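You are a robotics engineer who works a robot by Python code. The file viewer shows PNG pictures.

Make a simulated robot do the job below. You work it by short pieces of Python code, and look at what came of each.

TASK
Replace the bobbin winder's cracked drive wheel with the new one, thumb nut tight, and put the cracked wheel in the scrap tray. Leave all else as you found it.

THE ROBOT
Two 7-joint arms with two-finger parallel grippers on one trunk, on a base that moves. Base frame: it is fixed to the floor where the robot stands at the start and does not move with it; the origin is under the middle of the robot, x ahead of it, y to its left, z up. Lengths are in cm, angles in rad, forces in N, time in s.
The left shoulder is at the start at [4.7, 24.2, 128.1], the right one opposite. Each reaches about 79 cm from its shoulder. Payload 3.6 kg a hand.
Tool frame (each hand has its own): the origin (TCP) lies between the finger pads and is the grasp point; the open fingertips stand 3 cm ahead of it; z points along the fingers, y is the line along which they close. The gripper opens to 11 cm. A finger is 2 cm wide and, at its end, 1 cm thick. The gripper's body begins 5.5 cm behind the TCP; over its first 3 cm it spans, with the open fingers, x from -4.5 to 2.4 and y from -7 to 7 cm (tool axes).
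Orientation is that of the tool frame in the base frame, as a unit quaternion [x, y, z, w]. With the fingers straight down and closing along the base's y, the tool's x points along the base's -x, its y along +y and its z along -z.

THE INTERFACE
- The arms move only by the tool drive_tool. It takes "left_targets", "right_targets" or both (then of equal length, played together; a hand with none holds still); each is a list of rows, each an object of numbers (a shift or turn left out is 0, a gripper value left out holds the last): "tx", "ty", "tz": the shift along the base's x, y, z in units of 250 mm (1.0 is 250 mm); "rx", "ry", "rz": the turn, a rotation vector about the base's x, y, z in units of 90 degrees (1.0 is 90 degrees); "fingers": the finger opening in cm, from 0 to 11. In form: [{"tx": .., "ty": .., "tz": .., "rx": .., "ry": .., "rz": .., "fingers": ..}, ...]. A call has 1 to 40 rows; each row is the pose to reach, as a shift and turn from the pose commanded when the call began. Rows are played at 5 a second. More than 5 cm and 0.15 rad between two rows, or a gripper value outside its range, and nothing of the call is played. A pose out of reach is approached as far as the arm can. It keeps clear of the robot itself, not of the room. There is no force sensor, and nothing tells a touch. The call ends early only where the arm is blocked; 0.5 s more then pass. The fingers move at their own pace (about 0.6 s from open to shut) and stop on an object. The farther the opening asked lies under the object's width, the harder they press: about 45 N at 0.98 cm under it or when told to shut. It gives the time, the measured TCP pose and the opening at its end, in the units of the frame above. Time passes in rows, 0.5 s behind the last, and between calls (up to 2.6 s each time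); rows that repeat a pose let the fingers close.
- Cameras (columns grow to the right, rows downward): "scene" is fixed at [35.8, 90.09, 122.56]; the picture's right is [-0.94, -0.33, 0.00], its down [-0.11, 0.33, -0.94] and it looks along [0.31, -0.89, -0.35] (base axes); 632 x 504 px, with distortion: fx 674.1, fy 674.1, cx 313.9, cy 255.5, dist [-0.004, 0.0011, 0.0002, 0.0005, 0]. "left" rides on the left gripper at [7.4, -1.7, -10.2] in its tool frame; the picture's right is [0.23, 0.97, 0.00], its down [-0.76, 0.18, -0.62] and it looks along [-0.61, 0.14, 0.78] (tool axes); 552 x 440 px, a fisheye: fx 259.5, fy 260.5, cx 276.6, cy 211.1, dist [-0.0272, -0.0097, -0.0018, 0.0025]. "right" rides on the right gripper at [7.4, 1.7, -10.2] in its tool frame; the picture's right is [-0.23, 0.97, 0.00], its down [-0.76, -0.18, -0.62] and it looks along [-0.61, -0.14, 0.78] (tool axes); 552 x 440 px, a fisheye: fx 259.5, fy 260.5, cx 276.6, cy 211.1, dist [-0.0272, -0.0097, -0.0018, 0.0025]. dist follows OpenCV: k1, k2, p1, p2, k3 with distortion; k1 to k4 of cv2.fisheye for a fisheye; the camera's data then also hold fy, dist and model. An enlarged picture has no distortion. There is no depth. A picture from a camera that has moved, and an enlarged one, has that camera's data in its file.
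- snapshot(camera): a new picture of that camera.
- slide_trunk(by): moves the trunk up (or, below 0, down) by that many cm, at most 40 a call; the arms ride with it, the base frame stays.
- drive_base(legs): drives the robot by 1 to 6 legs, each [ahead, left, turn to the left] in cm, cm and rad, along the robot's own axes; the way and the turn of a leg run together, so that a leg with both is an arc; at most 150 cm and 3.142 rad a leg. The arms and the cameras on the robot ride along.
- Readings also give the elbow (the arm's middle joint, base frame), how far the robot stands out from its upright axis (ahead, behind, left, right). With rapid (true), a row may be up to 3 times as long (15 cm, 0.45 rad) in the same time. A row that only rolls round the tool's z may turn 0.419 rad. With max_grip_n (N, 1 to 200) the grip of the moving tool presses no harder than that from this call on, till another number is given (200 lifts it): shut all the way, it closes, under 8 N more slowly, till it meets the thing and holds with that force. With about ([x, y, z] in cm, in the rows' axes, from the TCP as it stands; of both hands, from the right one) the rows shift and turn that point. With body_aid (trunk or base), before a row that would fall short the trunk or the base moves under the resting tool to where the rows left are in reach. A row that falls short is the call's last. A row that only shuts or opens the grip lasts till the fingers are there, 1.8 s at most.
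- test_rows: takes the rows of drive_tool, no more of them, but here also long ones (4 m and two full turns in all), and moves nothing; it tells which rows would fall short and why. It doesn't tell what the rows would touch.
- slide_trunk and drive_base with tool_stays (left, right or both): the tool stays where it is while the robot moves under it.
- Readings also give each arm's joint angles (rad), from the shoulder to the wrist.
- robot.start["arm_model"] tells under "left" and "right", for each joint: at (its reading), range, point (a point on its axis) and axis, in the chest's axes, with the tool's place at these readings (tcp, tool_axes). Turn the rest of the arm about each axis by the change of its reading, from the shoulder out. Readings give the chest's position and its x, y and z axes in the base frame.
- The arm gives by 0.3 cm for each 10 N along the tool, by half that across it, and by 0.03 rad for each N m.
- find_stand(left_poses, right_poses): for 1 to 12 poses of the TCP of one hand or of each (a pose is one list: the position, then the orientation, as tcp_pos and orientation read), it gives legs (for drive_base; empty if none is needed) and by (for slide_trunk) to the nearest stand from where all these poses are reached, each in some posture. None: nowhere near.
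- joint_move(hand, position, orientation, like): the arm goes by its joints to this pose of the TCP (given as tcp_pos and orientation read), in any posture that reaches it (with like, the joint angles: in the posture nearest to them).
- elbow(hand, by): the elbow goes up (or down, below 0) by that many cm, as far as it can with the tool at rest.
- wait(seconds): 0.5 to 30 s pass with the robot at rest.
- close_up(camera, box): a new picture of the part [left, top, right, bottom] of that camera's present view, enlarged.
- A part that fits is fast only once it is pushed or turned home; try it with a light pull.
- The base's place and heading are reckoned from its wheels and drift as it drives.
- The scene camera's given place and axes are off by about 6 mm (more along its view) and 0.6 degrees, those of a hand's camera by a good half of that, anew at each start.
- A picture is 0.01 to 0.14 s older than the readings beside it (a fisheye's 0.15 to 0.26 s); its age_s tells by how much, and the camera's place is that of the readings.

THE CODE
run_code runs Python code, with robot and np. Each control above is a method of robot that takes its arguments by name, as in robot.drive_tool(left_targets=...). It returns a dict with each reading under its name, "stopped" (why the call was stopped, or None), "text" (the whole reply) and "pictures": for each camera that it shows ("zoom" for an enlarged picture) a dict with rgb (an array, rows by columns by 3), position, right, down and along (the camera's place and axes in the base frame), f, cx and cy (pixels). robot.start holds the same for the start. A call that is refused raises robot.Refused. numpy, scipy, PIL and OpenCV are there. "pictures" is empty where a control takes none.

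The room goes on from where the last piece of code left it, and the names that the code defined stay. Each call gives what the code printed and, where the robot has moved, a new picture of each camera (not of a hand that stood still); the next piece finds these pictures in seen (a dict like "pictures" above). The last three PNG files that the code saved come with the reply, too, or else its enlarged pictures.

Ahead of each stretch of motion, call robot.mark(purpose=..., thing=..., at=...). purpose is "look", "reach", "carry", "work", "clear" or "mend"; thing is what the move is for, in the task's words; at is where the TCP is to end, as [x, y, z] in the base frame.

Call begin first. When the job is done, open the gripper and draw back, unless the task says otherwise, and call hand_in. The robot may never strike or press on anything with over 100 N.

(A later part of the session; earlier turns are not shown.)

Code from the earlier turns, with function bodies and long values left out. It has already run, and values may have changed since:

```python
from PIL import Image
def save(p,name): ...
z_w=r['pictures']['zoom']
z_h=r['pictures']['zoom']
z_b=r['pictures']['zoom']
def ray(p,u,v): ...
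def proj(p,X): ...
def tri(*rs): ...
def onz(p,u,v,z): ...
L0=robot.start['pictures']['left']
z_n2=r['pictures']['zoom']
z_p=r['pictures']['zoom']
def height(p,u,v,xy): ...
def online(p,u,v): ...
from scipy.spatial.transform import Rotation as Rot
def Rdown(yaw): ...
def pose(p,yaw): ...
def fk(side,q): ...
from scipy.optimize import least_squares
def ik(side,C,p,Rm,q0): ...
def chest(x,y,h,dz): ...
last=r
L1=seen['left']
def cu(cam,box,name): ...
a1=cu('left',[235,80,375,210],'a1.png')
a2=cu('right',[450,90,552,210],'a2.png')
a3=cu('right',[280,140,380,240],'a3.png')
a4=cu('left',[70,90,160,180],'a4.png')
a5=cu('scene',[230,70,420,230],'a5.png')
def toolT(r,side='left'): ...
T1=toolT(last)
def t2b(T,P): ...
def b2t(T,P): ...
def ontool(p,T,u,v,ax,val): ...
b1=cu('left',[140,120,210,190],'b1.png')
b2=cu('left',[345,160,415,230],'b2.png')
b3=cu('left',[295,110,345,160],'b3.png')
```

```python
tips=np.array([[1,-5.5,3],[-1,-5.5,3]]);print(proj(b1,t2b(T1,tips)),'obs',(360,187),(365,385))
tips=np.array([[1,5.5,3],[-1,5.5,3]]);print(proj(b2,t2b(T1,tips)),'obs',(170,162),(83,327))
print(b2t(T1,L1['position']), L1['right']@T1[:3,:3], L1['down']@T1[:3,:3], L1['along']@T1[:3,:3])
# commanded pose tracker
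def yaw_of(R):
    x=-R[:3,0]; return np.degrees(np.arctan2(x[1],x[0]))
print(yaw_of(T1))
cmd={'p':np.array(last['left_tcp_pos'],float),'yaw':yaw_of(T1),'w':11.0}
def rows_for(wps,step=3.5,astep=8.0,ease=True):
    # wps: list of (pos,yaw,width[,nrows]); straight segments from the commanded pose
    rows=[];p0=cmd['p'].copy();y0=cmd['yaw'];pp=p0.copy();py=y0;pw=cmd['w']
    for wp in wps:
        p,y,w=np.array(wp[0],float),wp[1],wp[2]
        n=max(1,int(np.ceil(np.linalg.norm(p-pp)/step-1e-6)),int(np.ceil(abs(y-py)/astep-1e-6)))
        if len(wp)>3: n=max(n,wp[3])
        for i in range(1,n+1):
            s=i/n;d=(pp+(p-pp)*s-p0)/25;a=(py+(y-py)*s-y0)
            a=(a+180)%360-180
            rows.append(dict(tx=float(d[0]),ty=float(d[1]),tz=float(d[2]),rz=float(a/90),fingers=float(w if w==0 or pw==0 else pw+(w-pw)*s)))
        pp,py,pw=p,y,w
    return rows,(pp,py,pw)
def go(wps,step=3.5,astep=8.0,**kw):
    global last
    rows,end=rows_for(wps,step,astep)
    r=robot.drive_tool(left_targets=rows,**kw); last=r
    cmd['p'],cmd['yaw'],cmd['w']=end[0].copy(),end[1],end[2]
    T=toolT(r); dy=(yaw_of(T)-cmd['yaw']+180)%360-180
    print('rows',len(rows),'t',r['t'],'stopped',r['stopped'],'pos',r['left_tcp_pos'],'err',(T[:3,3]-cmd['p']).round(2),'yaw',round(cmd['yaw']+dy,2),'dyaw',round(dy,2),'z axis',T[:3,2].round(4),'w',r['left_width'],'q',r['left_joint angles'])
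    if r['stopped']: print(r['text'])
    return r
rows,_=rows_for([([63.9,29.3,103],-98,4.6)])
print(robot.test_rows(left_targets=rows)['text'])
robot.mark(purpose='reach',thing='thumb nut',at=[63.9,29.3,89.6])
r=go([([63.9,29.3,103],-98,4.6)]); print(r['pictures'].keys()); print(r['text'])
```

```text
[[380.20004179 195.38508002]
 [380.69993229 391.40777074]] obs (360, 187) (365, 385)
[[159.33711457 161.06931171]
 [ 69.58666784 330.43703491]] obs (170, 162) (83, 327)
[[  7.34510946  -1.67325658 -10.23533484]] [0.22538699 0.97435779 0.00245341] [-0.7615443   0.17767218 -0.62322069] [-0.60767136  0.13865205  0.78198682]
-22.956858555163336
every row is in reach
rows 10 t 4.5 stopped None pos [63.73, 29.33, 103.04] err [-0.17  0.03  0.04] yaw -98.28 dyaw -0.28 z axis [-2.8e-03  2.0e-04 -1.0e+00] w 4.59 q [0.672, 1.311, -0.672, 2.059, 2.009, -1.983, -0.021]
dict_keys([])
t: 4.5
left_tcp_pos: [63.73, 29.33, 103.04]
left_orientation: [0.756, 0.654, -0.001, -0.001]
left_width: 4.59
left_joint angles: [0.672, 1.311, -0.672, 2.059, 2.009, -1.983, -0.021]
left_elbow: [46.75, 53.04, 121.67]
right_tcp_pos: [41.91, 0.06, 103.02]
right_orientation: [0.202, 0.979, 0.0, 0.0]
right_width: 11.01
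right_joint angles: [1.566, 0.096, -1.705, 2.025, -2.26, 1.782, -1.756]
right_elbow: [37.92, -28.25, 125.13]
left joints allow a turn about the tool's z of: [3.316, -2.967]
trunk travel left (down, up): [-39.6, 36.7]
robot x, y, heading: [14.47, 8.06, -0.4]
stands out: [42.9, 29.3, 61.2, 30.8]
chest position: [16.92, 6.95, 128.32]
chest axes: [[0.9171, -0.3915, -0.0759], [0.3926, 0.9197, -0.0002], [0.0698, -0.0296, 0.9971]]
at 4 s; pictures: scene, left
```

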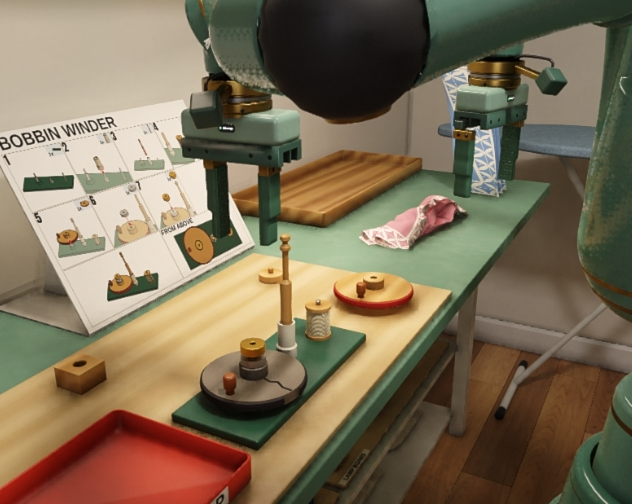

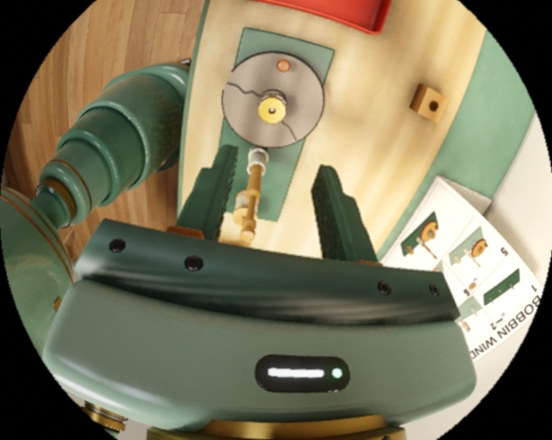

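```python
L2=seen['left'];S2=seen['scene'];T2=toolT(last)
c1=cu('left',[215,40,335,160],'c1.png'); c2=cu('left',[250,85,295,130],'c2.png'); c3=cu('scene',[160,70,330,260],'c3.png')
```

```text
at 4 s; pictures: c1.png, c2.png, c3.png
```

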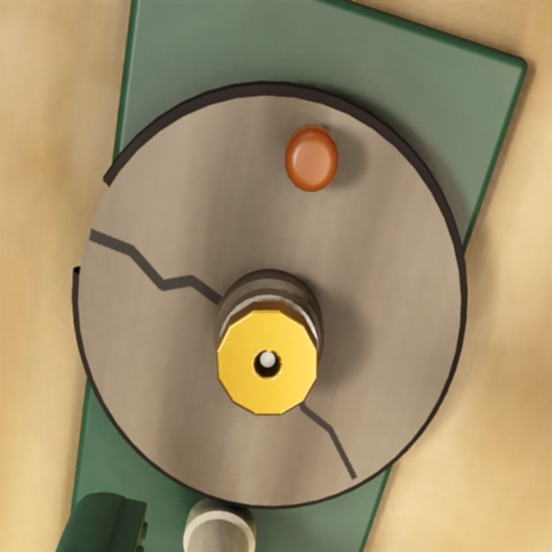

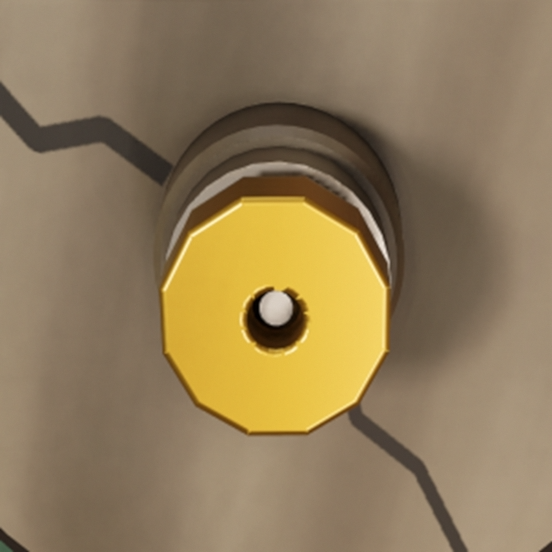

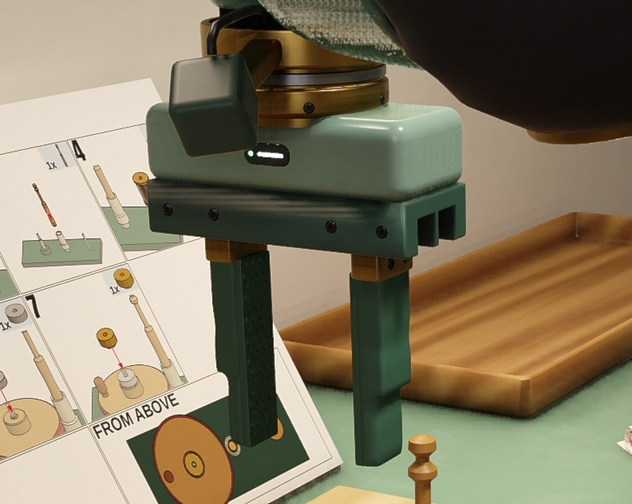

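```python
c4=cu('left',[205,130,345,270],'c4.png'); c5=cu('left',[400,75,455,130],'c5.png'); c6=cu('left',[225,10,345,130],'c6.png')
```

```text
at 4 s; pictures: c4.png, c5.png, c6.png
```

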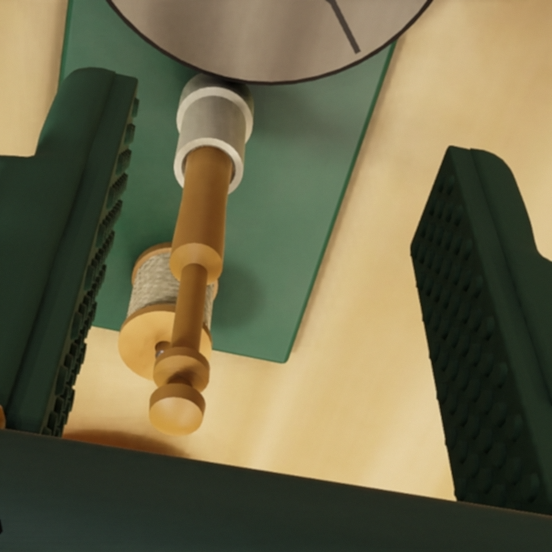

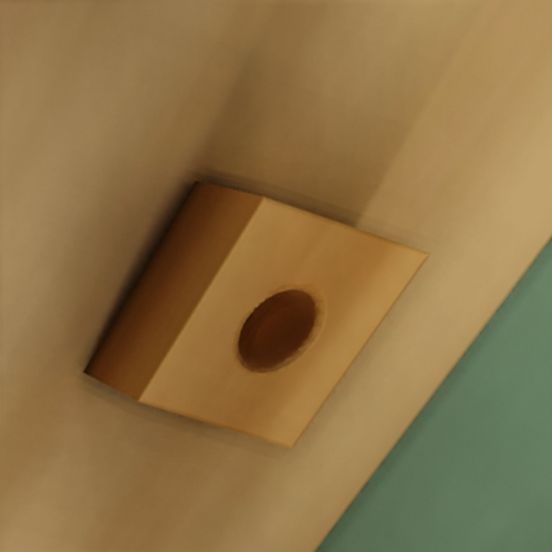

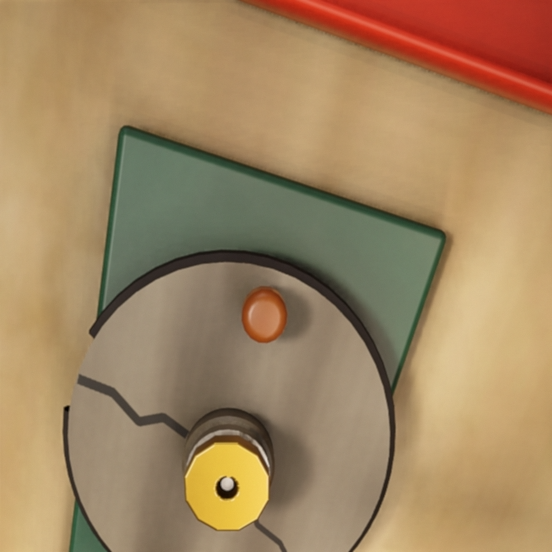

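```python
POSES={'1':T1,'2':T2}
OBS=[] # (cam kind, pose id, picture, point name, u, v)
def ob(kind,pid,pic,**pts):
    for n,(u,v) in pts.items(): OBS.append((kind,pid,pic,n,u,v))
ob('L','1',b3,nut=(299,361),ck1=(313,40),ck2=(329,96),ck3=(123,363),ck4=(89,428),ck5=(5,493))
ob('L','1',a1,bNL=(547,79),bFL=(480,365),ck0=(365,93))
ob('L','1',b1,bFR=(397,353),spool=(437,217))
ob('L','1',a4,new=(280,331.5))
ob('L','1',L1,blk=(344,239.5))
ob('L','2',c2,nut=(275.5,319.5),ck1=(39,140),ck2=(103,127),ck3=(420,469))
ob('L','2',c1,ck4=(331,431)) ; OBS.pop()
ob('L','2',c1,ck5=(354,478),ck0=(90,234))
ob('L','2',c6,bNL=(122,128),bFL=(446,233))
ob('L','2',c4,bFR=(288,361))
ob('L','2',c5,blk=(280,329))
ob('S',None,z_h,nut=(302,76),ck0=(527,346))
ob('S',None,z_w,bNL=(290,490),bFL=(101,427),bFR=(372,214))
ob('S',None,z_b,blk=(268,201))
ob('S',None,z_n2,new=(334.5,164))
ob('S',None,z_p,spool=(496,379))
ob('R',None,a2,nut=(376,451),bNL=(431,341),blk=(347,547),spool=(189,508))
ob('R',None,a3,new=(260.5,335))
from PIL import ImageDraw
im=Image.fromarray(c1['rgb']).resize((1104,1104)); im.save('c1b.png')
im=Image.fromarray(a1['rgb']).resize((1104,1104)); im.save('a1b.png')
```

```text
at 4 s; pictures: c1b.png, a1b.png
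```

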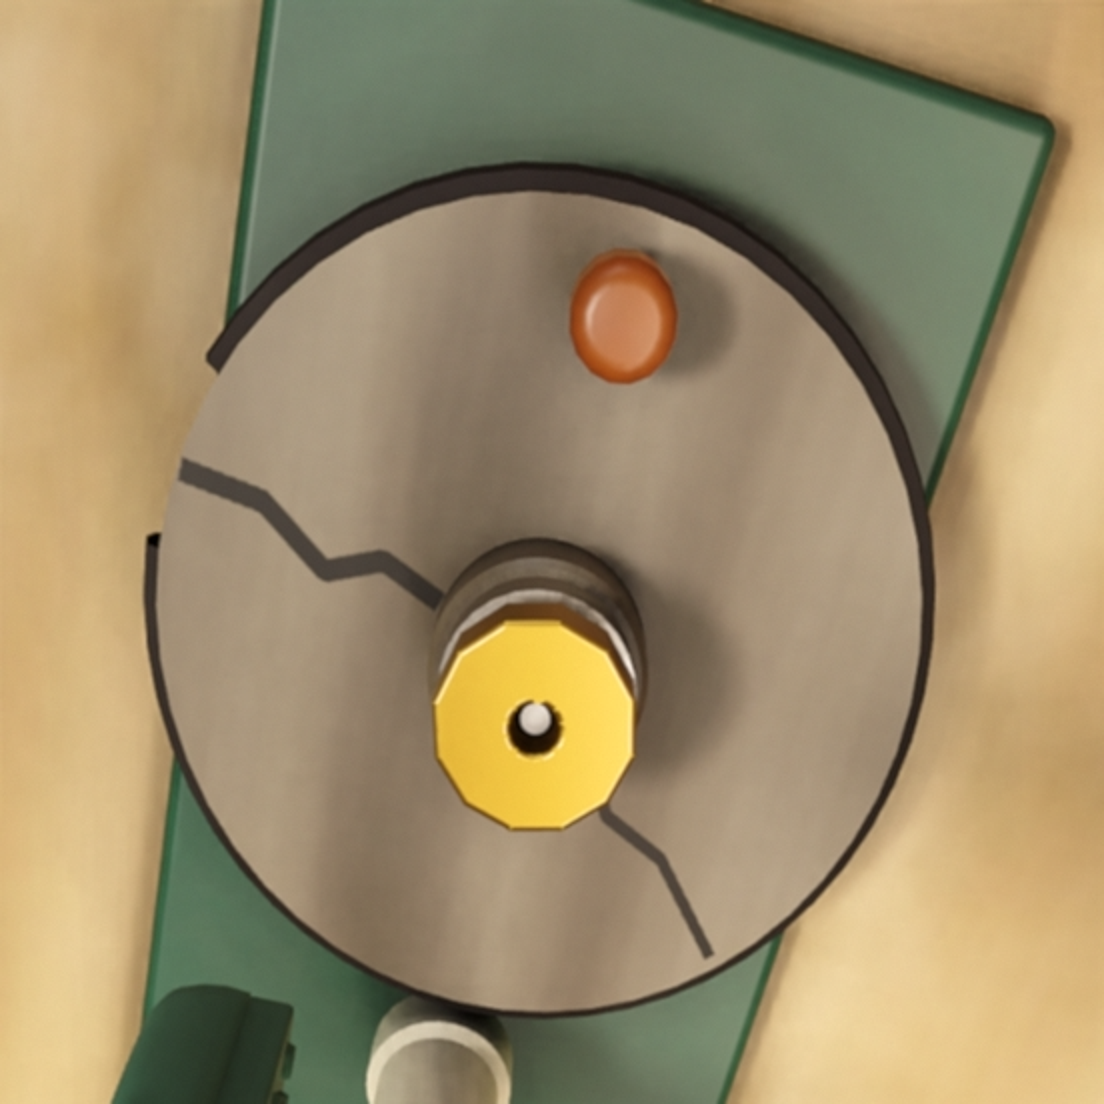

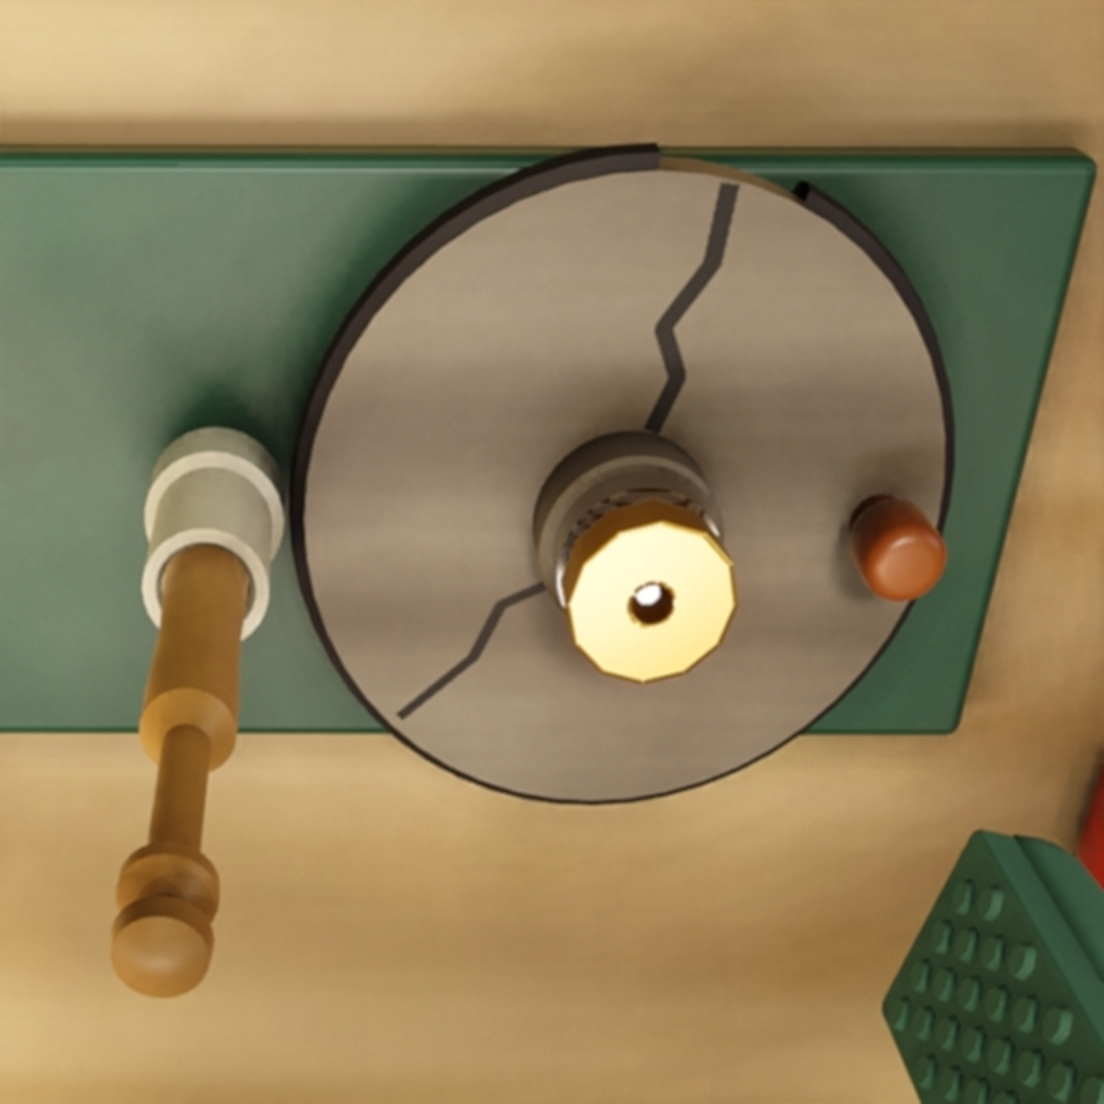

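```python
OBS=[(k,pid,pic,('ck4' if (n=='ck3' and pic is c2) else n),u,v) for k,pid,pic,n,u,v in OBS if not (n=='ck3' and pic is b3)]
ob('L','1',a1,bob=(81,479)); ob('L','2',c4,bob=(177,415)); ob('S',None,z_p,bob=(329,48))
# tool-fixed marks: (kind,pid,pic,(x,side,z,halfwidth),u,v)
TOBS=[('L','1',b1,(1,-1,5.505),360,187),('L','1',b1,(-1,-1,5.505),365,385),('L','1',b2,(1,1,5.505),170,162),('L','1',b2,(-1,1,5.505),83,327),
      ('L','2',c4,(1,-1,2.3),137,78),('L','2',c4,(1,1,2.3),449,146),('L','2',c4,(-1,1,2.3),411,248)]
def adj(pic,kind,T,d,dp=None):
    q=dict(pic)
    if kind=='L':
        R=T[:3,:3]; dR=R@Rot.from_rotvec(d[:3]).as_matrix()@R.T; pos=pic['position']+R@d[3:6]
    else:
        dR=Rot.from_rotvec(d[:3]).as_matrix(); pos=pic['position']+d[3:6]
    if dp is not None:
        E=Rot.from_rotvec(dp[:3]).as_matrix(); dR=E@dR; pos=T[:3,3]+E@(pos-T[:3,3])+dp[3:]
    q['position']=pos
    for k in('right','down','along'): q[k]=dR@pic[k]
    return q
def BA(verbose=True):
    global CAL,PTS,DP,FING
    names=sorted({o[3] for o in OBS}); pids=sorted(POSES)
    X0=[]
    for n in names: X0.append(tri(*[ray(o[2],o[4],o[5]) for o in OBS if o[3]==n])[0])
    def unpack(x):
        cal={'L':x[0:6],'S':x[6:12],'R':x[12:18]}; fg=x[18:21]; dp={p:x[21+6*i:27+6*i] for i,p in enumerate(pids)}
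        P=x[21+6*len(pids):].reshape(-1,3); return cal,fg,dp,dict(zip(names,P))
    def f(x,show=False):
        cal,fg,dp,P=unpack(x);res=[]
        for k,pid,pic,n,u,v in OBS:
            q=adj(pic,k,POSES.get(pid),cal[k],dp.get(pid)); e=proj(q,P[n])[0]-[u,v]
            sig=max(1.0 if pic['f']>300 else .6,pic['f']*(0.0007 if k!='S' else 0.0004))*(3 if n in('bob','spool') else 2 if n[0]=='b' else 1)
            res+=list(e/sig)
            if show and np.abs(e/sig).max()>1.5: print(k,pid,n,e.round(1),round(sig,1))
        for k,pid,pic,(xx,s,hw),u,v in TOBS:
            q=adj(pic,k,POSES[pid],cal[k]); e=proj(q,t2b(POSES[pid],[xx*(1+fg[0]),s*(hw+fg[1]),3+fg[2]]))[0]-[u,v]
            res+=list(e/(pic['f']*0.0015))
            if show: print('tip',pid,e.round(1))
        for k,(sr,st) in dict(L=(.006,.3),S=(.012,.9),R=(.008,.4)).items(): res+=list(cal[k][:3]/sr)+list(cal[k][3:]/st)
        res+=list(fg/[.06,.08,.06])
        for p in pids: res+=list(dp[p][:3]/.0015)+list(dp[p][3:]/.04)
        return np.array(res)
    s=least_squares(f,np.r_[np.zeros(21+6*len(pids)),np.ravel(X0)],x_scale='jac')
    CAL,FING,DP,PTS=unpack(s.x); cov=np.linalg.inv(s.jac.T@s.jac); sd=np.sqrt(np.diag(cov))
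    if verbose:
        f(s.x,True);print('cost',s.cost,len(s.fun)-len(s.x))
        for k in CAL: print(k,np.degrees(CAL[k][:3]).round(2),CAL[k][3:].round(2))
        print('sd L',np.degrees(sd[:3]).round(2),sd[3:6].round(2),'fing',FING.round(2))
        for p in pids: print('dp',p,np.degrees(DP[p][:3]).round(2),DP[p][3:].round(2))
        for i,n in enumerate(names): print(n,PTS[n].round(2),sd[21+6*len(pids)+3*i:][:3].round(2))
BA()
```

```text
L 2 bob [1.3 4.7] 3.0
tip 1 [ 2.6 -9. ]
tip 1 [-1.8 -7.4]
tip 1 [  1.6 -12.9]
tip 1 [-2.  -7.3]
tip 2 [-1.3  7.6]
tip 2 [-0.3  6.1]
tip 2 [-2.3  8.6]
cost 113.67680949108994 51
L [-0.63  0.47 -0.21] [-0.22 -0.15 -0.08]
S [ 0.65 -0.3  -1.02] [ 0.46 -0.35  0.78]
R [ 0.43 -0.29  0.11] [-0.26 -0.01 -0.04]
sd L [0.14 0.2  0.11] [0.06 0.04 0.09] fing [0.   0.13 0.01]
dp 1 [0.05 0.1  0.17] [-0.09  0.09 -0.03]
dp 2 [-0.08 -0.06 -0.08] [ 0.09 -0.09  0.03]
bFL [70.18 36.44 82.05] [0.09 0.09 0.22]
bFR [65.8   9.79 81.6 ] [0.1  0.15 0.26]
bNL [59.54 38.15 81.96] [0.07 0.09 0.2 ]
blk [84.49 32.56 83.64] [0.18 0.09 0.23]
bob [62.21 22.15 98.36] [0.06 0.08 0.13]
ck0 [58.31 31.51 84.33] [0.05 0.06 0.17]
ck1 [60.36 30.36 84.38] [0.05 0.06 0.17]
ck2 [61.18 30.57 84.37] [0.05 0.06 0.18]
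ck4 [65.76 26.51 84.37] [0.06 0.05 0.19]
ck5 [66.71 24.99 84.35] [0.06 0.06 0.2 ]
new [57.25 -1.52 84.36] [0.11 0.22 0.25]
nut [63.52 29.44 88.08] [0.05 0.05 0.15]
spool [60.9  14.09 86.83] [0.09 0.12 0.21]
at 4 s; pictures: none, as the robot has not moved
```

```python
for n,p,T in [('L1',L1,T1),('a1',a1,T1),('b1',b1,T1),('b3',b3,T1),('L2',L2,T2),('c1',c1,T2),('c4',c4,T2)]:
    print(n,p['position'],b2t(T,p['position']).round(2),(p['along']@T[:3,:3]).round(4),(p['right']@T[:3,:3]).round(4),p['age_s'])
for i in range(2):
    r=robot.snapshot(camera='left'); print(r['text']); p=r['pictures']['left']; print(p['position'],p['along'],p['right'],list(r.keys()))
print(b2t(toolT(robot.start),L0['position']),L0['along']@toolT(robot.start)[:3,:3],L0['right']@toolT(robot.start)[:3,:3])
```

```text
L1 [ 51.    25.73 115.49] [[  7.35  -1.67 -10.24]] [-0.6077  0.1387  0.782 ] [0.2254 0.9744 0.0025] 0.198
a1 [ 51.    25.73 115.49] [[  7.35  -1.67 -10.24]] [-0.6077  0.1387  0.782 ] [0.2254 0.9744 0.0025] 0.198
b1 [ 51.    25.73 115.49] [[  7.35  -1.67 -10.24]] [-0.6077  0.1387  0.782 ] [0.2254 0.9744 0.0025] 0.198
b3 [ 51.    25.73 115.49] [[  7.35  -1.67 -10.24]] [-0.6077  0.1387  0.782 ] [0.2254 0.9744 0.0025] 0.198
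L2 [ 63.17  37.   113.21] [[  7.51  -1.69 -10.17]] [-0.6061  0.1396  0.783 ] [0.2265 0.974  0.0018] 0.169
c1 [ 63.17  37.   113.21] [[  7.51  -1.69 -10.17]] [-0.6061  0.1396  0.783 ] [0.2265 0.974  0.0018] 0.169
c4 [ 63.17  37.   113.21] [[  7.51  -1.69 -10.17]] [-0.6061  0.1396  0.783 ] [0.2265 0.974  0.0018] 0.169
taken
[ 63.17  37.   113.21] [ 0.0487 -0.6197 -0.7833] [ 0.9965  0.084  -0.0046] ['stopped', 'text', 'taken', 'pictures']
taken
[ 63.17  37.   113.21] [ 0.0487 -0.6197 -0.7833] [ 0.9965  0.084  -0.0046] ['stopped', 'text', 'taken', 'pictures']
[[  7.37366526  -1.82525633 -10.18      ]] [-0.60658139  0.14008712  0.7825    ] [0.22605235 0.97405405 0.001     ]
at 4 s; pictures: none, as the robot has not moved
```

```python
rN=np.array([0.226,0.9741,0]);aN=np.array([-0.6065,0.1407,0.7825]);rN/=np.linalg.norm(rN);aN-=rN*(aN@rN);aN/=np.linalg.norm(aN);RN=np.stack([rN,np.cross(aN,rN),aN],1);pN=np.array([7.403,-1.717,-10.2])
def Tc(pic):
    Rc=np.stack([pic['right'],pic['down'],pic['along']],1); R=Rot.from_matrix(Rc@RN.T).as_matrix()
    T=np.eye(4);T[:3,:3]=R;T[:3,3]=pic['position']-R@pN;return T
for p in (L0,L1,L2): T=Tc(p); print(T[:3,3].round(3),round(yaw_of(T),2),T[:3,2].round(4))
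POSES={'1':Tc(L1),'2':Tc(L2)}
BA()
```

```text
[ 33.841  32.293 105.28 ] 0.12 [ 2.e-04 -1.e-03 -1.e+00]
[ 58.474  24.417 105.281] -22.99 [-1.2e-03 -2.0e-04 -1.0e+00]
[ 63.76   29.437 103.   ] -98.24 [-4.7e-03  9.0e-04 -1.0e+00]
tip 1 [0.9 0.9]
tip 1 [-4.1 -2.2]
tip 1 [-1.1 -0.4]
tip 1 [-3.2  0.7]
tip 2 [0.7 0.5]
tip 2 [ 0.9 -0.3]
tip 2 [-0.7  0.8]
cost 40.48508183962793 51
L [-0.53  0.49 -0.36] [-0.28 -0.13 -0.02]
S [ 0.66 -0.21 -0.88] [ 0.41 -0.56  0.75]
R [ 0.36 -0.27  0.21] [-0.19 -0.02 -0.04]
sd L [0.14 0.2  0.11] [0.06 0.04 0.09] fing [-0.03  0.11  0.  ]
dp 1 [0.06 0.11 0.16] [-0.09  0.09 -0.03]
dp 2 [-0.08 -0.07 -0.08] [ 0.09 -0.09  0.03]
bFL [70.14 36.42 82.03] [0.09 0.09 0.22]
bFR [65.83  9.8  81.58] [0.1  0.15 0.26]
bNL [59.51 38.1  81.96] [0.07 0.09 0.2 ]
blk [84.43 32.59 83.6 ] [0.18 0.09 0.23]
bob [62.24 22.15 98.33] [0.06 0.08 0.13]
ck0 [58.3  31.47 84.33] [0.05 0.06 0.17]
ck1 [60.35 30.33 84.38] [0.05 0.06 0.17]
ck2 [61.17 30.54 84.36] [0.05 0.06 0.18]
ck4 [65.75 26.5  84.36] [0.06 0.05 0.19]
ck5 [66.7  24.99 84.34] [0.06 0.06 0.2 ]
new [57.34 -1.53 84.34] [0.11 0.22 0.26]
nut [63.51 29.42 88.06] [0.05 0.05 0.15]
spool [60.94 14.09 86.82] [0.09 0.12 0.21]
at 4 s; pictures: none, as the robot has not moved
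```

```python
def CL(pic,full): return adj(pic,'L',Tc(full),CAL['L'])
def CS(pic): return adj(pic,'S',None,CAL['S'])
def onzf(p,u,v,z):
    o,d=ray(p,u,v); return (o+d*(z-o[2])/d[2])
V=np.array([onzf(CL(c2,L2),u,v,88.06) for u,v in [(243,197),(306,197),(360,232),(389,289),(390,351),(359,407),(309,434),(248,435),(195,406),(163,351),(162,290),(190,232)]])
c=V.mean(0);d=V-c;print(c,np.hypot(d[:,0],d[:,1]).round(2),(np.degrees(np.arctan2(d[:,1],d[:,0]))%30).round(1))
def rows_for(wps,step=3.5,astep=8.0):
    rows=[];p0=cmd['p'].copy();y0=cmd['yaw'];pp=p0.copy();py=y0;pw=cmd['w']
    for wp in wps:
        p,y,w=np.array(wp[0],float),wp[1],wp[2]
        n=max(1,int(np.ceil(np.linalg.norm(p-pp)/step-1e-6)),int(np.ceil(abs(y-py)/astep-1e-6)))
        if len(wp)>3: n=max(n,wp[3])
        for i in range(1,n+1):
            s=i/n;d=(pp+(p-pp)*s-p0)/25;a=(py+(y-py)*s-y0)
            rows.append(dict(tx=float(d[0]),ty=float(d[1]),tz=float(d[2]),rz=float(a/90),fingers=float(w if w==0 else (pw+(w-pw)*s if pw>0 else w))))
        pp,py,pw=p,y,w
    return rows,(pp,py,pw)
rows,_=rows_for([([63.7,29.4,90],-245,4.0),([63.7,29.4,90],25,4.0)],astep=20)
print(robot.test_rows(left_targets=rows)['text'])
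```

```text
[63.39122113 29.54064113 88.06      ] [1.4  1.4  1.38 1.37 1.39 1.41 1.39 1.39 1.4  1.39 1.37 1.39] [20.2 20.6 20.4 20.1 20.6 19.6 21.3 20.2 20.2 19.5 20.6 20.1]
every row is in reach
at 4 s; pictures: scene
```

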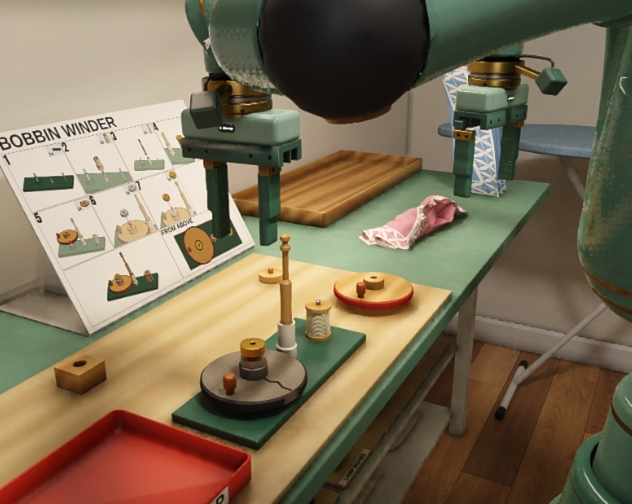

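```python
robot.mark(purpose='reach',thing='thumb nut',at=[63.5,29.4,90.1])
r=go([([63.57,29.38,94.0],-234.5,4.2)])
L3=robot.snapshot(camera='left')['pictures']['left']; T3=toolT(last); T=Tc(L3); print(T[:3,3].round(2),yaw_of(T),T[:3,2].round(4))
d1=cu('left',[230,120,320,210],'d1.png'); d2=cu('scene',[170,170,350,400],'d2.png'); d3=cu('left',[170,60,380,270],'d3.png')
```

```text
rows 18 t 9.1 stopped None pos [63.47, 29.36, 94.16] err [-0.1  -0.02  0.16] yaw -234.51 dyaw -0.01 z axis [-1.8e-03  9.0e-04 -1.0e+00] w 4.24 q [0.319, 1.124, -0.461, 1.967, 1.717, -1.916, -2.519]
[63.54 29.41 94.16] 125.55270622796289 [-0.0021  0.0024 -1.    ]
at 9 s; pictures: scene, left, d1.png, d2.png, d3.png
```

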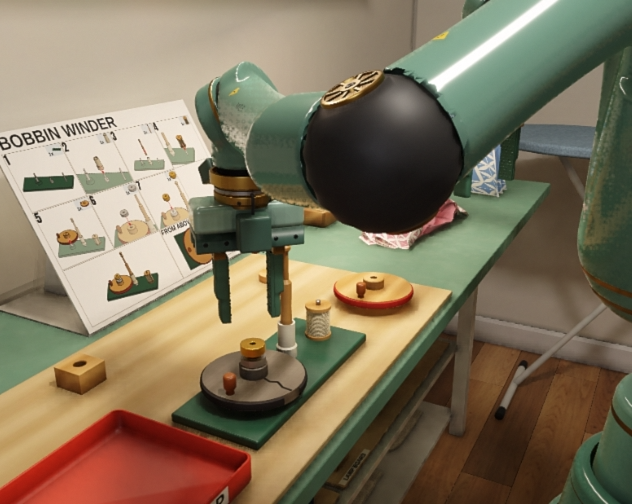

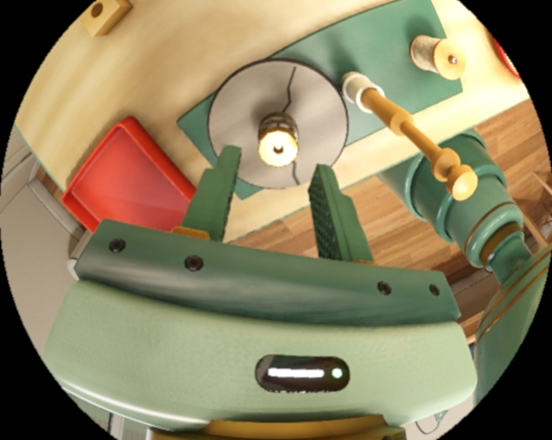

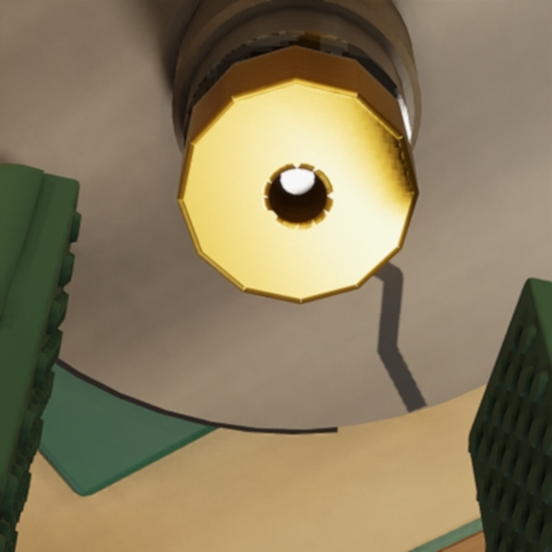

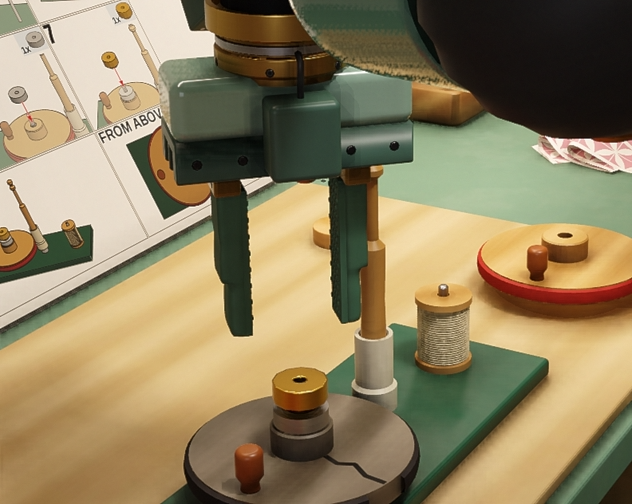

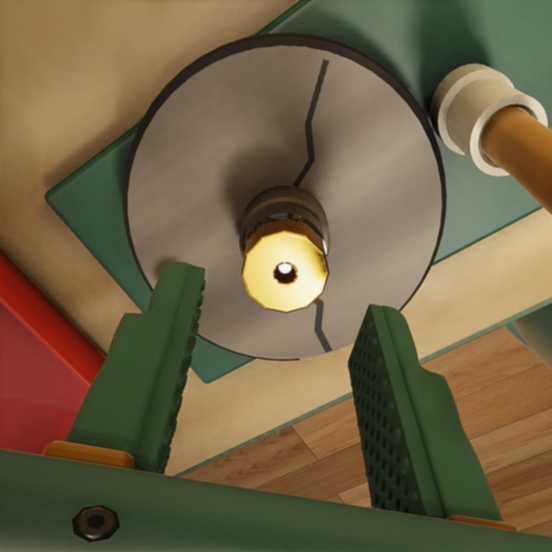

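```python
e1=cu('scene',[200,280,305,385],'e1.png'); e2=cu('left',[400,20,500,210],'e2.png'); e3=cu('left',[420,140,490,210],'e3.png')
```

```text
at 9 s; pictures: e1.png, e2.png, e3.png
```

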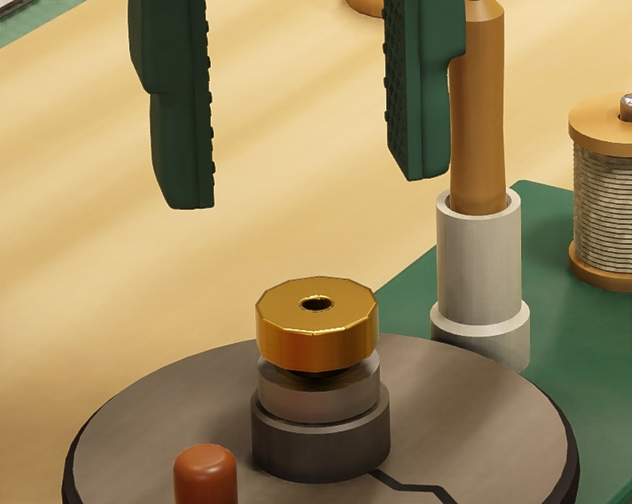

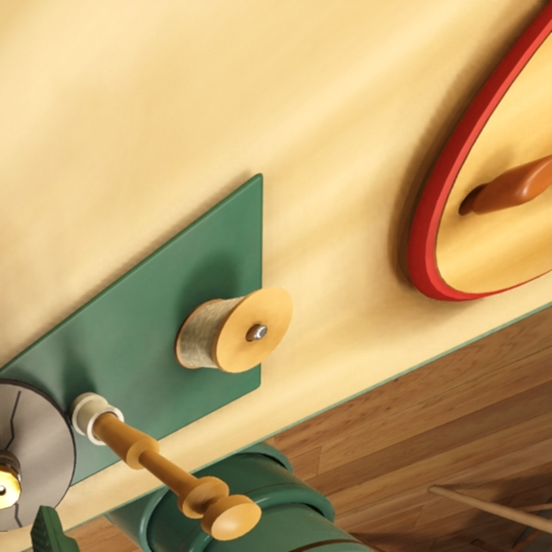

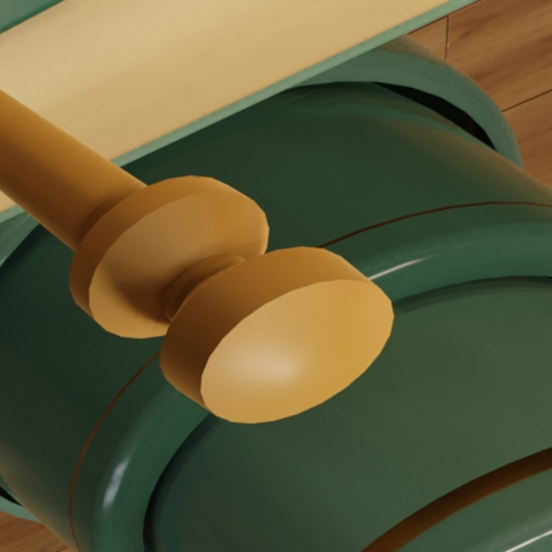

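```python
POSES['3']=Tc(L3)
OBS=[o for o in OBS if o[3]!='bob']
ob('L','1',a1,bob=(81,478)); ob('L','2',c4,bob=(177,413)); ob('S',None,z_p,bob=(329,57)); ob('L','3',e3,bob=(297,351))
ob('L','3',d1,nut=(298.5,196),ck2=(393,273),ck1=(387,350),bNL=(84,494))
ob('L','3',d3,ck5=(325,61),ck4=(308,121),bFL=(47,196))
ob('L','3',e2,bFR=(261,174),spool=(261,332))
TOBS+=[('L','3',d1,(1,-1,2.11),79,181),('L','3',d1,(1,1,2.11),529,279),('L','3',d1,(-1,1,2.11),469,440)]
TOBS+=[('S','3',e1,(-1,-1,2.11),215,207),('S','3',e1,(-1,1,2.11),408,180),('S','3',e1,(1,1,2.11),388,150),
       ('S','1',a5,(1,1,5.505),171,484),('S','1',a5,(1,-1,5.505),391,411),('S','1',a5,(-1,-1,5.505),349,403),
       ('S','2',c3,(1,1,2.3),250,447),('S','2',c3,(-1,1,2.3),276,438),('S','2',c3,(1,-1,2.3),355,464)]
LEVEL=[['bFL','bFR','bNL'],['ck0','ck1','ck2','ck4','ck5']]
def BA(verbose=True):
    global CAL,PTS,DP,FING
    names=sorted({o[3] for o in OBS}); pids=sorted(POSES)
    X0=[tri(*[ray(o[2],o[4],o[5]) for o in OBS if o[3]==n])[0] for n in names]
    def unpack(x):
        cal={'L':x[0:6],'S':x[6:12],'R':x[12:18]}; fg=x[18:21]; dp={p:x[21+6*i:27+6*i] for i,p in enumerate(pids)}
        P=x[21+6*len(pids):].reshape(-1,3); return cal,fg,dp,dict(zip(names,P))
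    def f(x,show=False):
        cal,fg,dp,P=unpack(x);res=[]
        for k,pid,pic,n,u,v in OBS:
            q=adj(pic,k,POSES.get(pid),cal[k],dp.get(pid)); e=proj(q,P[n])[0]-[u,v]
            sig=max(1.0 if pic['f']>300 else .6,pic['f']*(0.0007 if k!='S' else 0.0004))*(3 if n in('bob','spool') else 2 if n[0]=='b' else 1)
            res+=list(e/sig)
            if show and np.abs(e/sig).max()>1.5: print(k,pid,n,e.round(1),round(sig,1))
        for k,pid,pic,(xx,s,hw),u,v in TOBS:
            q=adj(pic,k,POSES[pid],cal[k]); X=t2b(POSES[pid],[xx*(1+fg[0]),s*(hw+fg[1]),3+fg[2]])
            if k=='S': X=POSES[pid][:3,3]+Rot.from_rotvec(dp[pid][:3]).apply(X-POSES[pid][:3,3])+dp[pid][3:]
            e=proj(q,X)[0]-[u,v]; sig=pic['f']*(0.0015 if k=='L' else 0.0006)
            res+=list(e/sig)
            if show and np.abs(e/sig).max()>1.5: print('tip',k,pid,e.round(1),round(sig,1))
        for k,(sr,st) in dict(L=(.006,.3),S=(.012,.9),R=(.008,.4)).items(): res+=list(cal[k][:3]/sr)+list(cal[k][3:]/st)
        res+=list(fg/[.06,.08,.06])
        for g in LEVEL: res+=[(P[n][2]-P[g[0]][2])/.05 for n in g[1:]]
        for p in pids: res+=list(dp[p][:3]/.002)+list(dp[p][3:]/.06)
        return np.array(res)
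    s=least_squares(f,np.r_[np.zeros(21+6*len(pids)),np.ravel(X0)],x_scale='jac')
    CAL,FING,DP,PTS=unpack(s.x); cov=np.linalg.inv(s.jac.T@s.jac); sd=np.sqrt(np.diag(cov))
    if verbose:
        f(s.x,True);print('cost',s.cost,len(s.fun)-len(s.x))
        for k in CAL: print(k,np.degrees(CAL[k][:3]).round(2),CAL[k][3:].round(2))
        print('sd L',np.degrees(sd[:3]).round(2),sd[3:6].round(2),'fing',FING.round(2))
        for p in pids: print('dp',p,np.degrees(DP[p][:3]).round(2),DP[p][3:].round(2),'tcp',(POSES[p][:3,3]+DP[p][3:]).round(2))
        for i,n in enumerate(names): print(n,PTS[n].round(2),sd[21+6*len(pids)+3*i:][:3].round(2))
BA()
```

```text
L 1 nut [-5.1 -0.7] 1.4
L 1 ck1 [21.   5.1] 1.4
L 1 ck2 [-12.3  -9.9] 1.4
L 1 ck5 [-0.9  4.1] 1.4
L 1 bNL [-3.1  2.1] 2.0
L 1 ck0 [ 0.1 -2.3] 1.0
L 2 nut [ 9.3 -1.9] 1.4
L 2 ck1 [-10.2  -7.8] 1.4
L 2 ck2 [-12.3  14.5] 1.4
L 2 ck4 [6.5 1.7] 1.4
L 2 ck5 [ 3.4 -0. ] 1.0
L 2 ck0 [ 1.2 -2.1] 1.0
L 2 bNL [ 8.6 -2. ] 2.0
L 2 bFL [4.6 0.9] 2.0
S None nut [-1.   3.6] 1.5
S None ck0 [-0.5 -9. ] 1.5
S None bNL [-3.3  3.6] 2.0
S None blk [5.1 5.3] 3.2
S None spool [-1.7  6.7] 4.1
L 3 nut [2.9 3.8] 1.1
L 3 ck2 [-19.5   0.3] 1.1
L 3 ck1 [ 10.  -14.5] 1.1
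L 3 bNL [5.4 6.9] 2.1
L 3 ck5 [3.5 4.7] 1.0
L 3 ck4 [3.2 6.6] 1.0
L 3 bFL [3.3 4.1] 2.0
tip L 1 [-3.2 -6. ] 2.3
tip L 1 [4.4 2.6] 2.5
tip L 1 [4.1 3.4] 2.5
tip S 3 [0.1 4.9] 1.9
tip S 3 [-2.1  7.8] 1.9
tip S 1 [2.  0.7] 1.3
tip S 2 [ 1.1 -6.1] 1.1
cost 1004.9197588790356 101
L [0.66 0.73 0.09] [-0.4   0.23  0.07]
S [ 0.38  0.31 -1.15] [ 0.73 -0.19  0.69]
R [ 0.06 -0.05  0.06] [-0.45 -0.08  0.07]
sd L [0.1 0.1 0.1] [0.03 0.03 0.07] fing [-0.05  0.06  0.  ]
dp 1 [0.33 0.28 0.14] [-0.16  0.26  0.11] tcp [ 58.32  24.68 105.39]
dp 2 [-0.47  0.06  0.2 ] [ 0.13 -0.13  0.07] tcp [ 63.89  29.31 103.07]
dp 3 [ 0.06 -0.48 -0.15] [ 0.04 -0.13 -0.18] tcp [63.58 29.28 93.98]
bFL [70.01 36.23 81.54] [0.07 0.07 0.12]
bFR [65.5   9.61 81.51] [0.07 0.09 0.12]
bNL [59.41 38.03 81.54] [0.05 0.06 0.11]
blk [84.08 32.4  83.2 ] [0.12 0.08 0.15]
bob [62.18 22.13 98.22] [0.05 0.05 0.08]
ck0 [58.03 31.41 84.42] [0.05 0.05 0.09]
ck1 [60.01 30.44 85.12] [0.04 0.04 0.1 ]
ck2 [60.73 30.26 84.47] [0.04 0.04 0.1 ]
ck4 [65.52 26.36 84.24] [0.05 0.04 0.1 ]
ck5 [66.5  24.85 84.22] [0.05 0.05 0.1 ]
new [56.94 -1.8  84.4 ] [0.09 0.17 0.17]
nut [63.38 29.29 87.84] [0.04 0.04 0.09]
spool [60.72 13.95 86.67] [0.07 0.08 0.13]
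at 9 s; pictures: none, as the robot has not moved
```

```python
OBS=[o for o in OBS if not (o[2] is d1 and o[3] in('ck1','ck2'))]
ob('L','3',d1,ck1=(393,273))
BA()
```

```text
L 1 nut [ 2.3 -0.5] 1.4
L 2 bFR [-3.4  2.6] 2.0
L 2 bob [-1.5  5.8] 3.0
tip S 2 [ 0.7 -3.9] 1.1
cost 57.37901151544922 99
L [-0.09  0.39 -0.17] [-0.26 -0.    0.01]
S [-0.07 -0.53 -1.03] [ 0.26 -0.11 -0.22]
R [ 0.16 -0.24  0.35] [-0.15 -0.   -0.03]
sd L [0.1 0.1 0.1] [0.04 0.03 0.07] fing [-0.03  0.1  -0.  ]
dp 1 [0.06 0.28 0.25] [-0.16  0.15  0.01] tcp [ 58.32  24.57 105.29]
dp 2 [-0.14 -0.12 -0.09] [ 0.09 -0.12  0.  ] tcp [ 63.85  29.31 103.  ]
dp 3 [ 0.11 -0.05 -0.04] [ 0.07 -0.03 -0.02] tcp [63.61 29.38 94.15]
bFL [70.04 36.29 81.86] [0.07 0.07 0.11]
bFR [65.6   9.77 81.85] [0.07 0.09 0.12]
bNL [59.39 38.03 81.86] [0.05 0.06 0.11]
blk [84.19 32.47 83.63] [0.12 0.08 0.14]
bob [62.14 22.1  98.28] [0.05 0.05 0.08]
ck0 [58.19 31.4  84.26] [0.05 0.05 0.1 ]
ck1 [60.23 30.24 84.27] [0.04 0.04 0.1 ]
ck2 [61.06 30.46 84.27] [0.04 0.04 0.1 ]
ck4 [65.64 26.41 84.27] [0.05 0.04 0.1 ]
ck5 [66.59 24.91 84.27] [0.05 0.05 0.1 ]
new [57.13 -1.49 84.7 ] [0.09 0.17 0.17]
nut [63.41 29.36 88.03] [0.04 0.04 0.09]
spool [60.8  14.   86.94] [0.07 0.08 0.13]
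at 9 s; pictures: none, as the robot has not moved
```

```python
AX=PTS['nut'][:2].copy()
def front_h(pic,u,v,r,ax=None):
    ax=AX if ax is None else ax
    q=CS(pic); o,d=ray(q,u,v); e=(o[:2]-ax); e/=np.linalg.norm(e); return height(q,u,v,ax+e*r)[0]
q=CS(z_h); o,d=ray(q,302,76); dist=(PTS['nut']-o)@q['along']; sc=dist/q['f']; print(sc,'nut',146*sc,'spacer',(378-232)*sc,'hub',(390-224)*sc,'wheel',(617-0)*sc)
for n,(u,v,r) in dict(nuttop=(304,110,1.38),nutbot=(304,158,1.38),sptop=(305,181,1.38),spbot=(306,219,1.4),hubtop=(306,231,1.58),hubbot=(307,290,1.58),wheeltop=(310,409,5.6),rimbot=(312,465,5.8)).items(): print(n,front_h(z_h,u,v,r))
print('knob',tri(ray(CS(z_h),168,256),ray(CL(c1,L2),311,160)))
print('board',height(CS(z_w),101,444,PTS['bFL'][:2]), onzf(CL(c5,L2),85,372,80.85),onzf(CS(z_b),432,295,80.85),tri(ray(CL(c5,L2),85,372),ray(CS(z_b),432,295)),tri(ray(CL(c5,L2),196,181),ray(CS(z_b),281,390)))
X=onzf(CL(d1,L3),298.5,196,88.03); print('nut in tool',b2t(Tc(L3),X),X-Tc(L3)[:3,3])
V=np.array([onzf(CL(d1,L3),u,v,88.0) for u,v in [(299,78),(358,93),(402,136),(418,193),(403,249),(360,290),(301,303),(244,292),(197,256),(179,202),(191,143),(234,96)]])
c=V.mean(0);d=V-c;print(c,np.hypot(d[:,0],d[:,1]).round(2),(np.degrees(np.arctan2(d[:,1],d[:,0]))%30).round(1))
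```

```text
0.019141464100807158 nut 2.7946537587178453 spacer 2.7946537587178453 hub 3.1774830407339882 wheel 11.810283350198016
nuttop [62.84 30.62 88.02]
nutbot [62.88 30.64 87.  ]
sptop [62.88 30.64 86.51]
spbot [62.88 30.66 85.71]
hubtop [62.82 30.83 85.55]
hubbot [62.84 30.84 84.28]
wheeltop [61.22 34.52 84.17]
rimbot [61.15 34.71 83.12]
knob (array([64.05, 34.12, 86.62]), [0.04, 0.04])
board (array([70.1 , 36.33, 80.96]), np.float64(75.8)) [81.89609095 31.02231538 80.85      ] [82.23479927 30.49589387 80.85      ] (array([81.7 , 31.11, 81.27]), [0.05, 0.05]) (array([82.36, 35.01, 81.27]), [0.07, 0.07])
nut in tool [[-0.09573273  0.1870675   6.13455329]] [-0.22088519 -0.01624018 -6.1341543 ]
[63.29291177 29.40760705 88.        ] [1.41 1.4  1.38 1.39 1.41 1.42 1.39 1.4  1.43 1.4  1.4  1.41] [19.  21.  21.2 20.8 20.7 20.6 20.2 20.7 20.6 21.2 20.5 19.9]
at 9 s; pictures: none, as the robot has not moved
```

```python
def look(tag,box=(235,135,325,225),sbox=(200,305,305,389)):
    F=robot.snapshot(camera='left')['pictures']['left']; T=Tc(F)
    z=cu('left',box,tag+'_l.png'); s=cu('scene',sbox,tag+'_s.png')
    print('cam tcp',T[:3,3].round(2),round(yaw_of(T),2),T[:3,2].round(4))
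    return F,z,s
r=go([([63.38,29.36,89.85],-234.5,3.8,4)])
F4,z4,s4=look('p4')
```

```text
rows 4 t 10.8 stopped None pos [63.18, 29.41, 89.94] err [-0.2   0.05  0.09] yaw -234.41 dyaw 0.09 z axis [-9.0e-04  2.7e-03 -1.0e+00] w 3.81 q [0.262, 1.058, -0.476, 1.895, 1.585, -1.827, -2.597]
cam tcp [63.37 29.39 90.  ] 125.7 [-4.0e-04  4.5e-03 -1.0e+00]
at 11 s; pictures: scene, left, p4_l.png, p4_s.png
```

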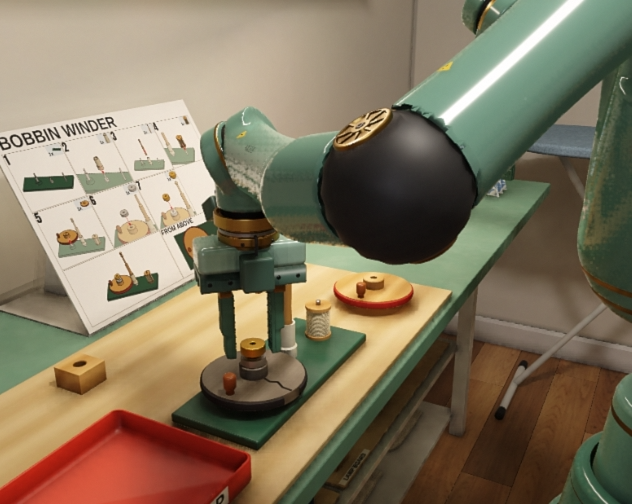

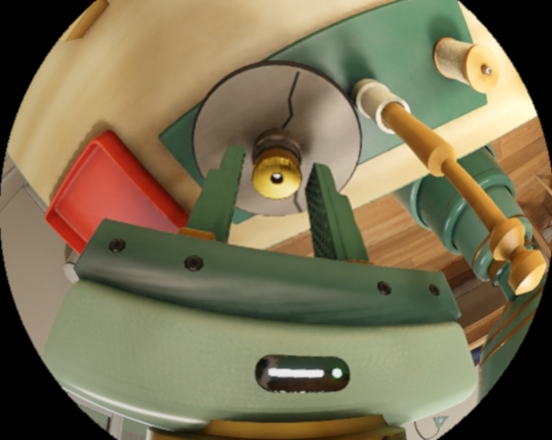

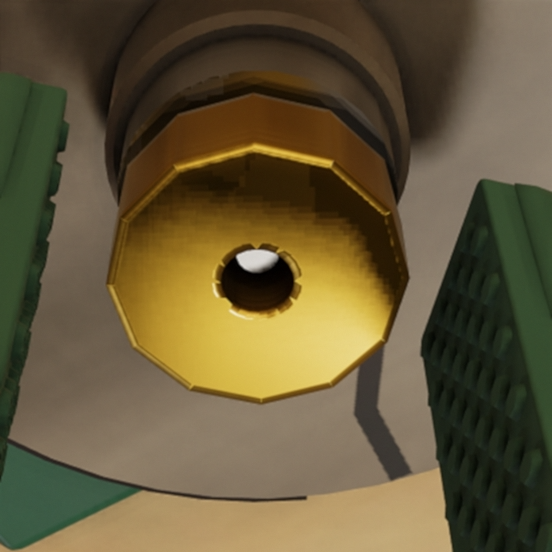

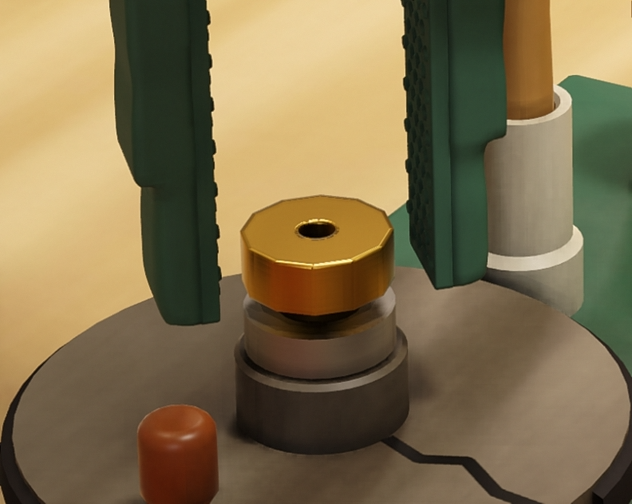

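```python
def tray_(pic,full,u,v):
    T=Tc(full); o,d=ray(CL(pic,full),u,v); return b2t(T,o)[0], d@T[:3,:3]
def intool(pic,full,u,v,z):
    o,d=tray_(pic,full,u,v); return o+d*(z-o[2])/d[2]
for z in (1.85,1.95,2.05):
    V=np.array([intool(z4,F4,u,v,z) for u,v in [(254,143),(333,162),(391,211),(409,277),(388,341),(332,386),(261,403),(190,390),(134,349),(107,286),(120,218),(175,164)]])
    c=V.mean(0);d=V-c;print(z,c.round(3),np.hypot(d[:,0],d[:,1]).mean().round(3),(np.degrees(np.arctan2(d[:,1],d[:,0]))%30).mean().round(1))
T=Tc(F4)
print(proj(CS(s4),t2b(T,[[-.97,-2.0,3],[-.97,2.0,3],[.97,2.0,3]])).round(1),'obs (220,322) (437,288) (411,254)', proj(CS(s4),PTS['nut']).round(1),'obs (316,229)')
```

```text
1.85 [0.055 0.015 1.85 ] 1.382 15.1
1.95 [-0.004  0.03   1.95 ] 1.394 15.1
2.05 [-0.063  0.044  2.05 ] 1.405 15.1
[[222.9 321.2]
 [438.7 288.1]
 [413.3 241.3]] obs (220,322) (437,288) (411,254) [[316.8 229.2]] obs (316,229)
at 11 s; pictures: none, as the robot has not moved
```

```python
P0=cmd['p'].copy()
robot.mark(purpose='work',thing='thumb nut',at=[63.4,29.4,90.0])
r=go([(P0,-234.5,0,1)],max_grip_n=40)
r=go([(P0+[0,0,0.01],-204.5,0,4)])
F5,z5,s5=look('p5')
```

```text
rows 1 t 11.7 stopped None pos [63.19, 29.39, 89.89] err [-0.19  0.03  0.04] yaw -234.41 dyaw 0.09 z axis [-9.0e-04  2.7e-03 -1.0e+00] w 2.62 q [0.262, 1.058, -0.476, 1.895, 1.585, -1.827, -2.597]
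rows 4 t 12.9 stopped None pos [63.2, 29.42, 89.9] err [-0.18  0.06  0.04] yaw -204.6 dyaw -0.1 z axis [ 2.e-03 -4.e-04 -1.e+00] w 2.62 q [0.248, 1.052, -0.463, 1.897, 1.578, -1.824, -2.082]
cam tcp [63.37 29.36 89.89] 155.58 [ 2.e-04 -9.e-04 -1.e+00]
at 13 s; pictures: scene, left, p5_l.png, p5_s.png
```

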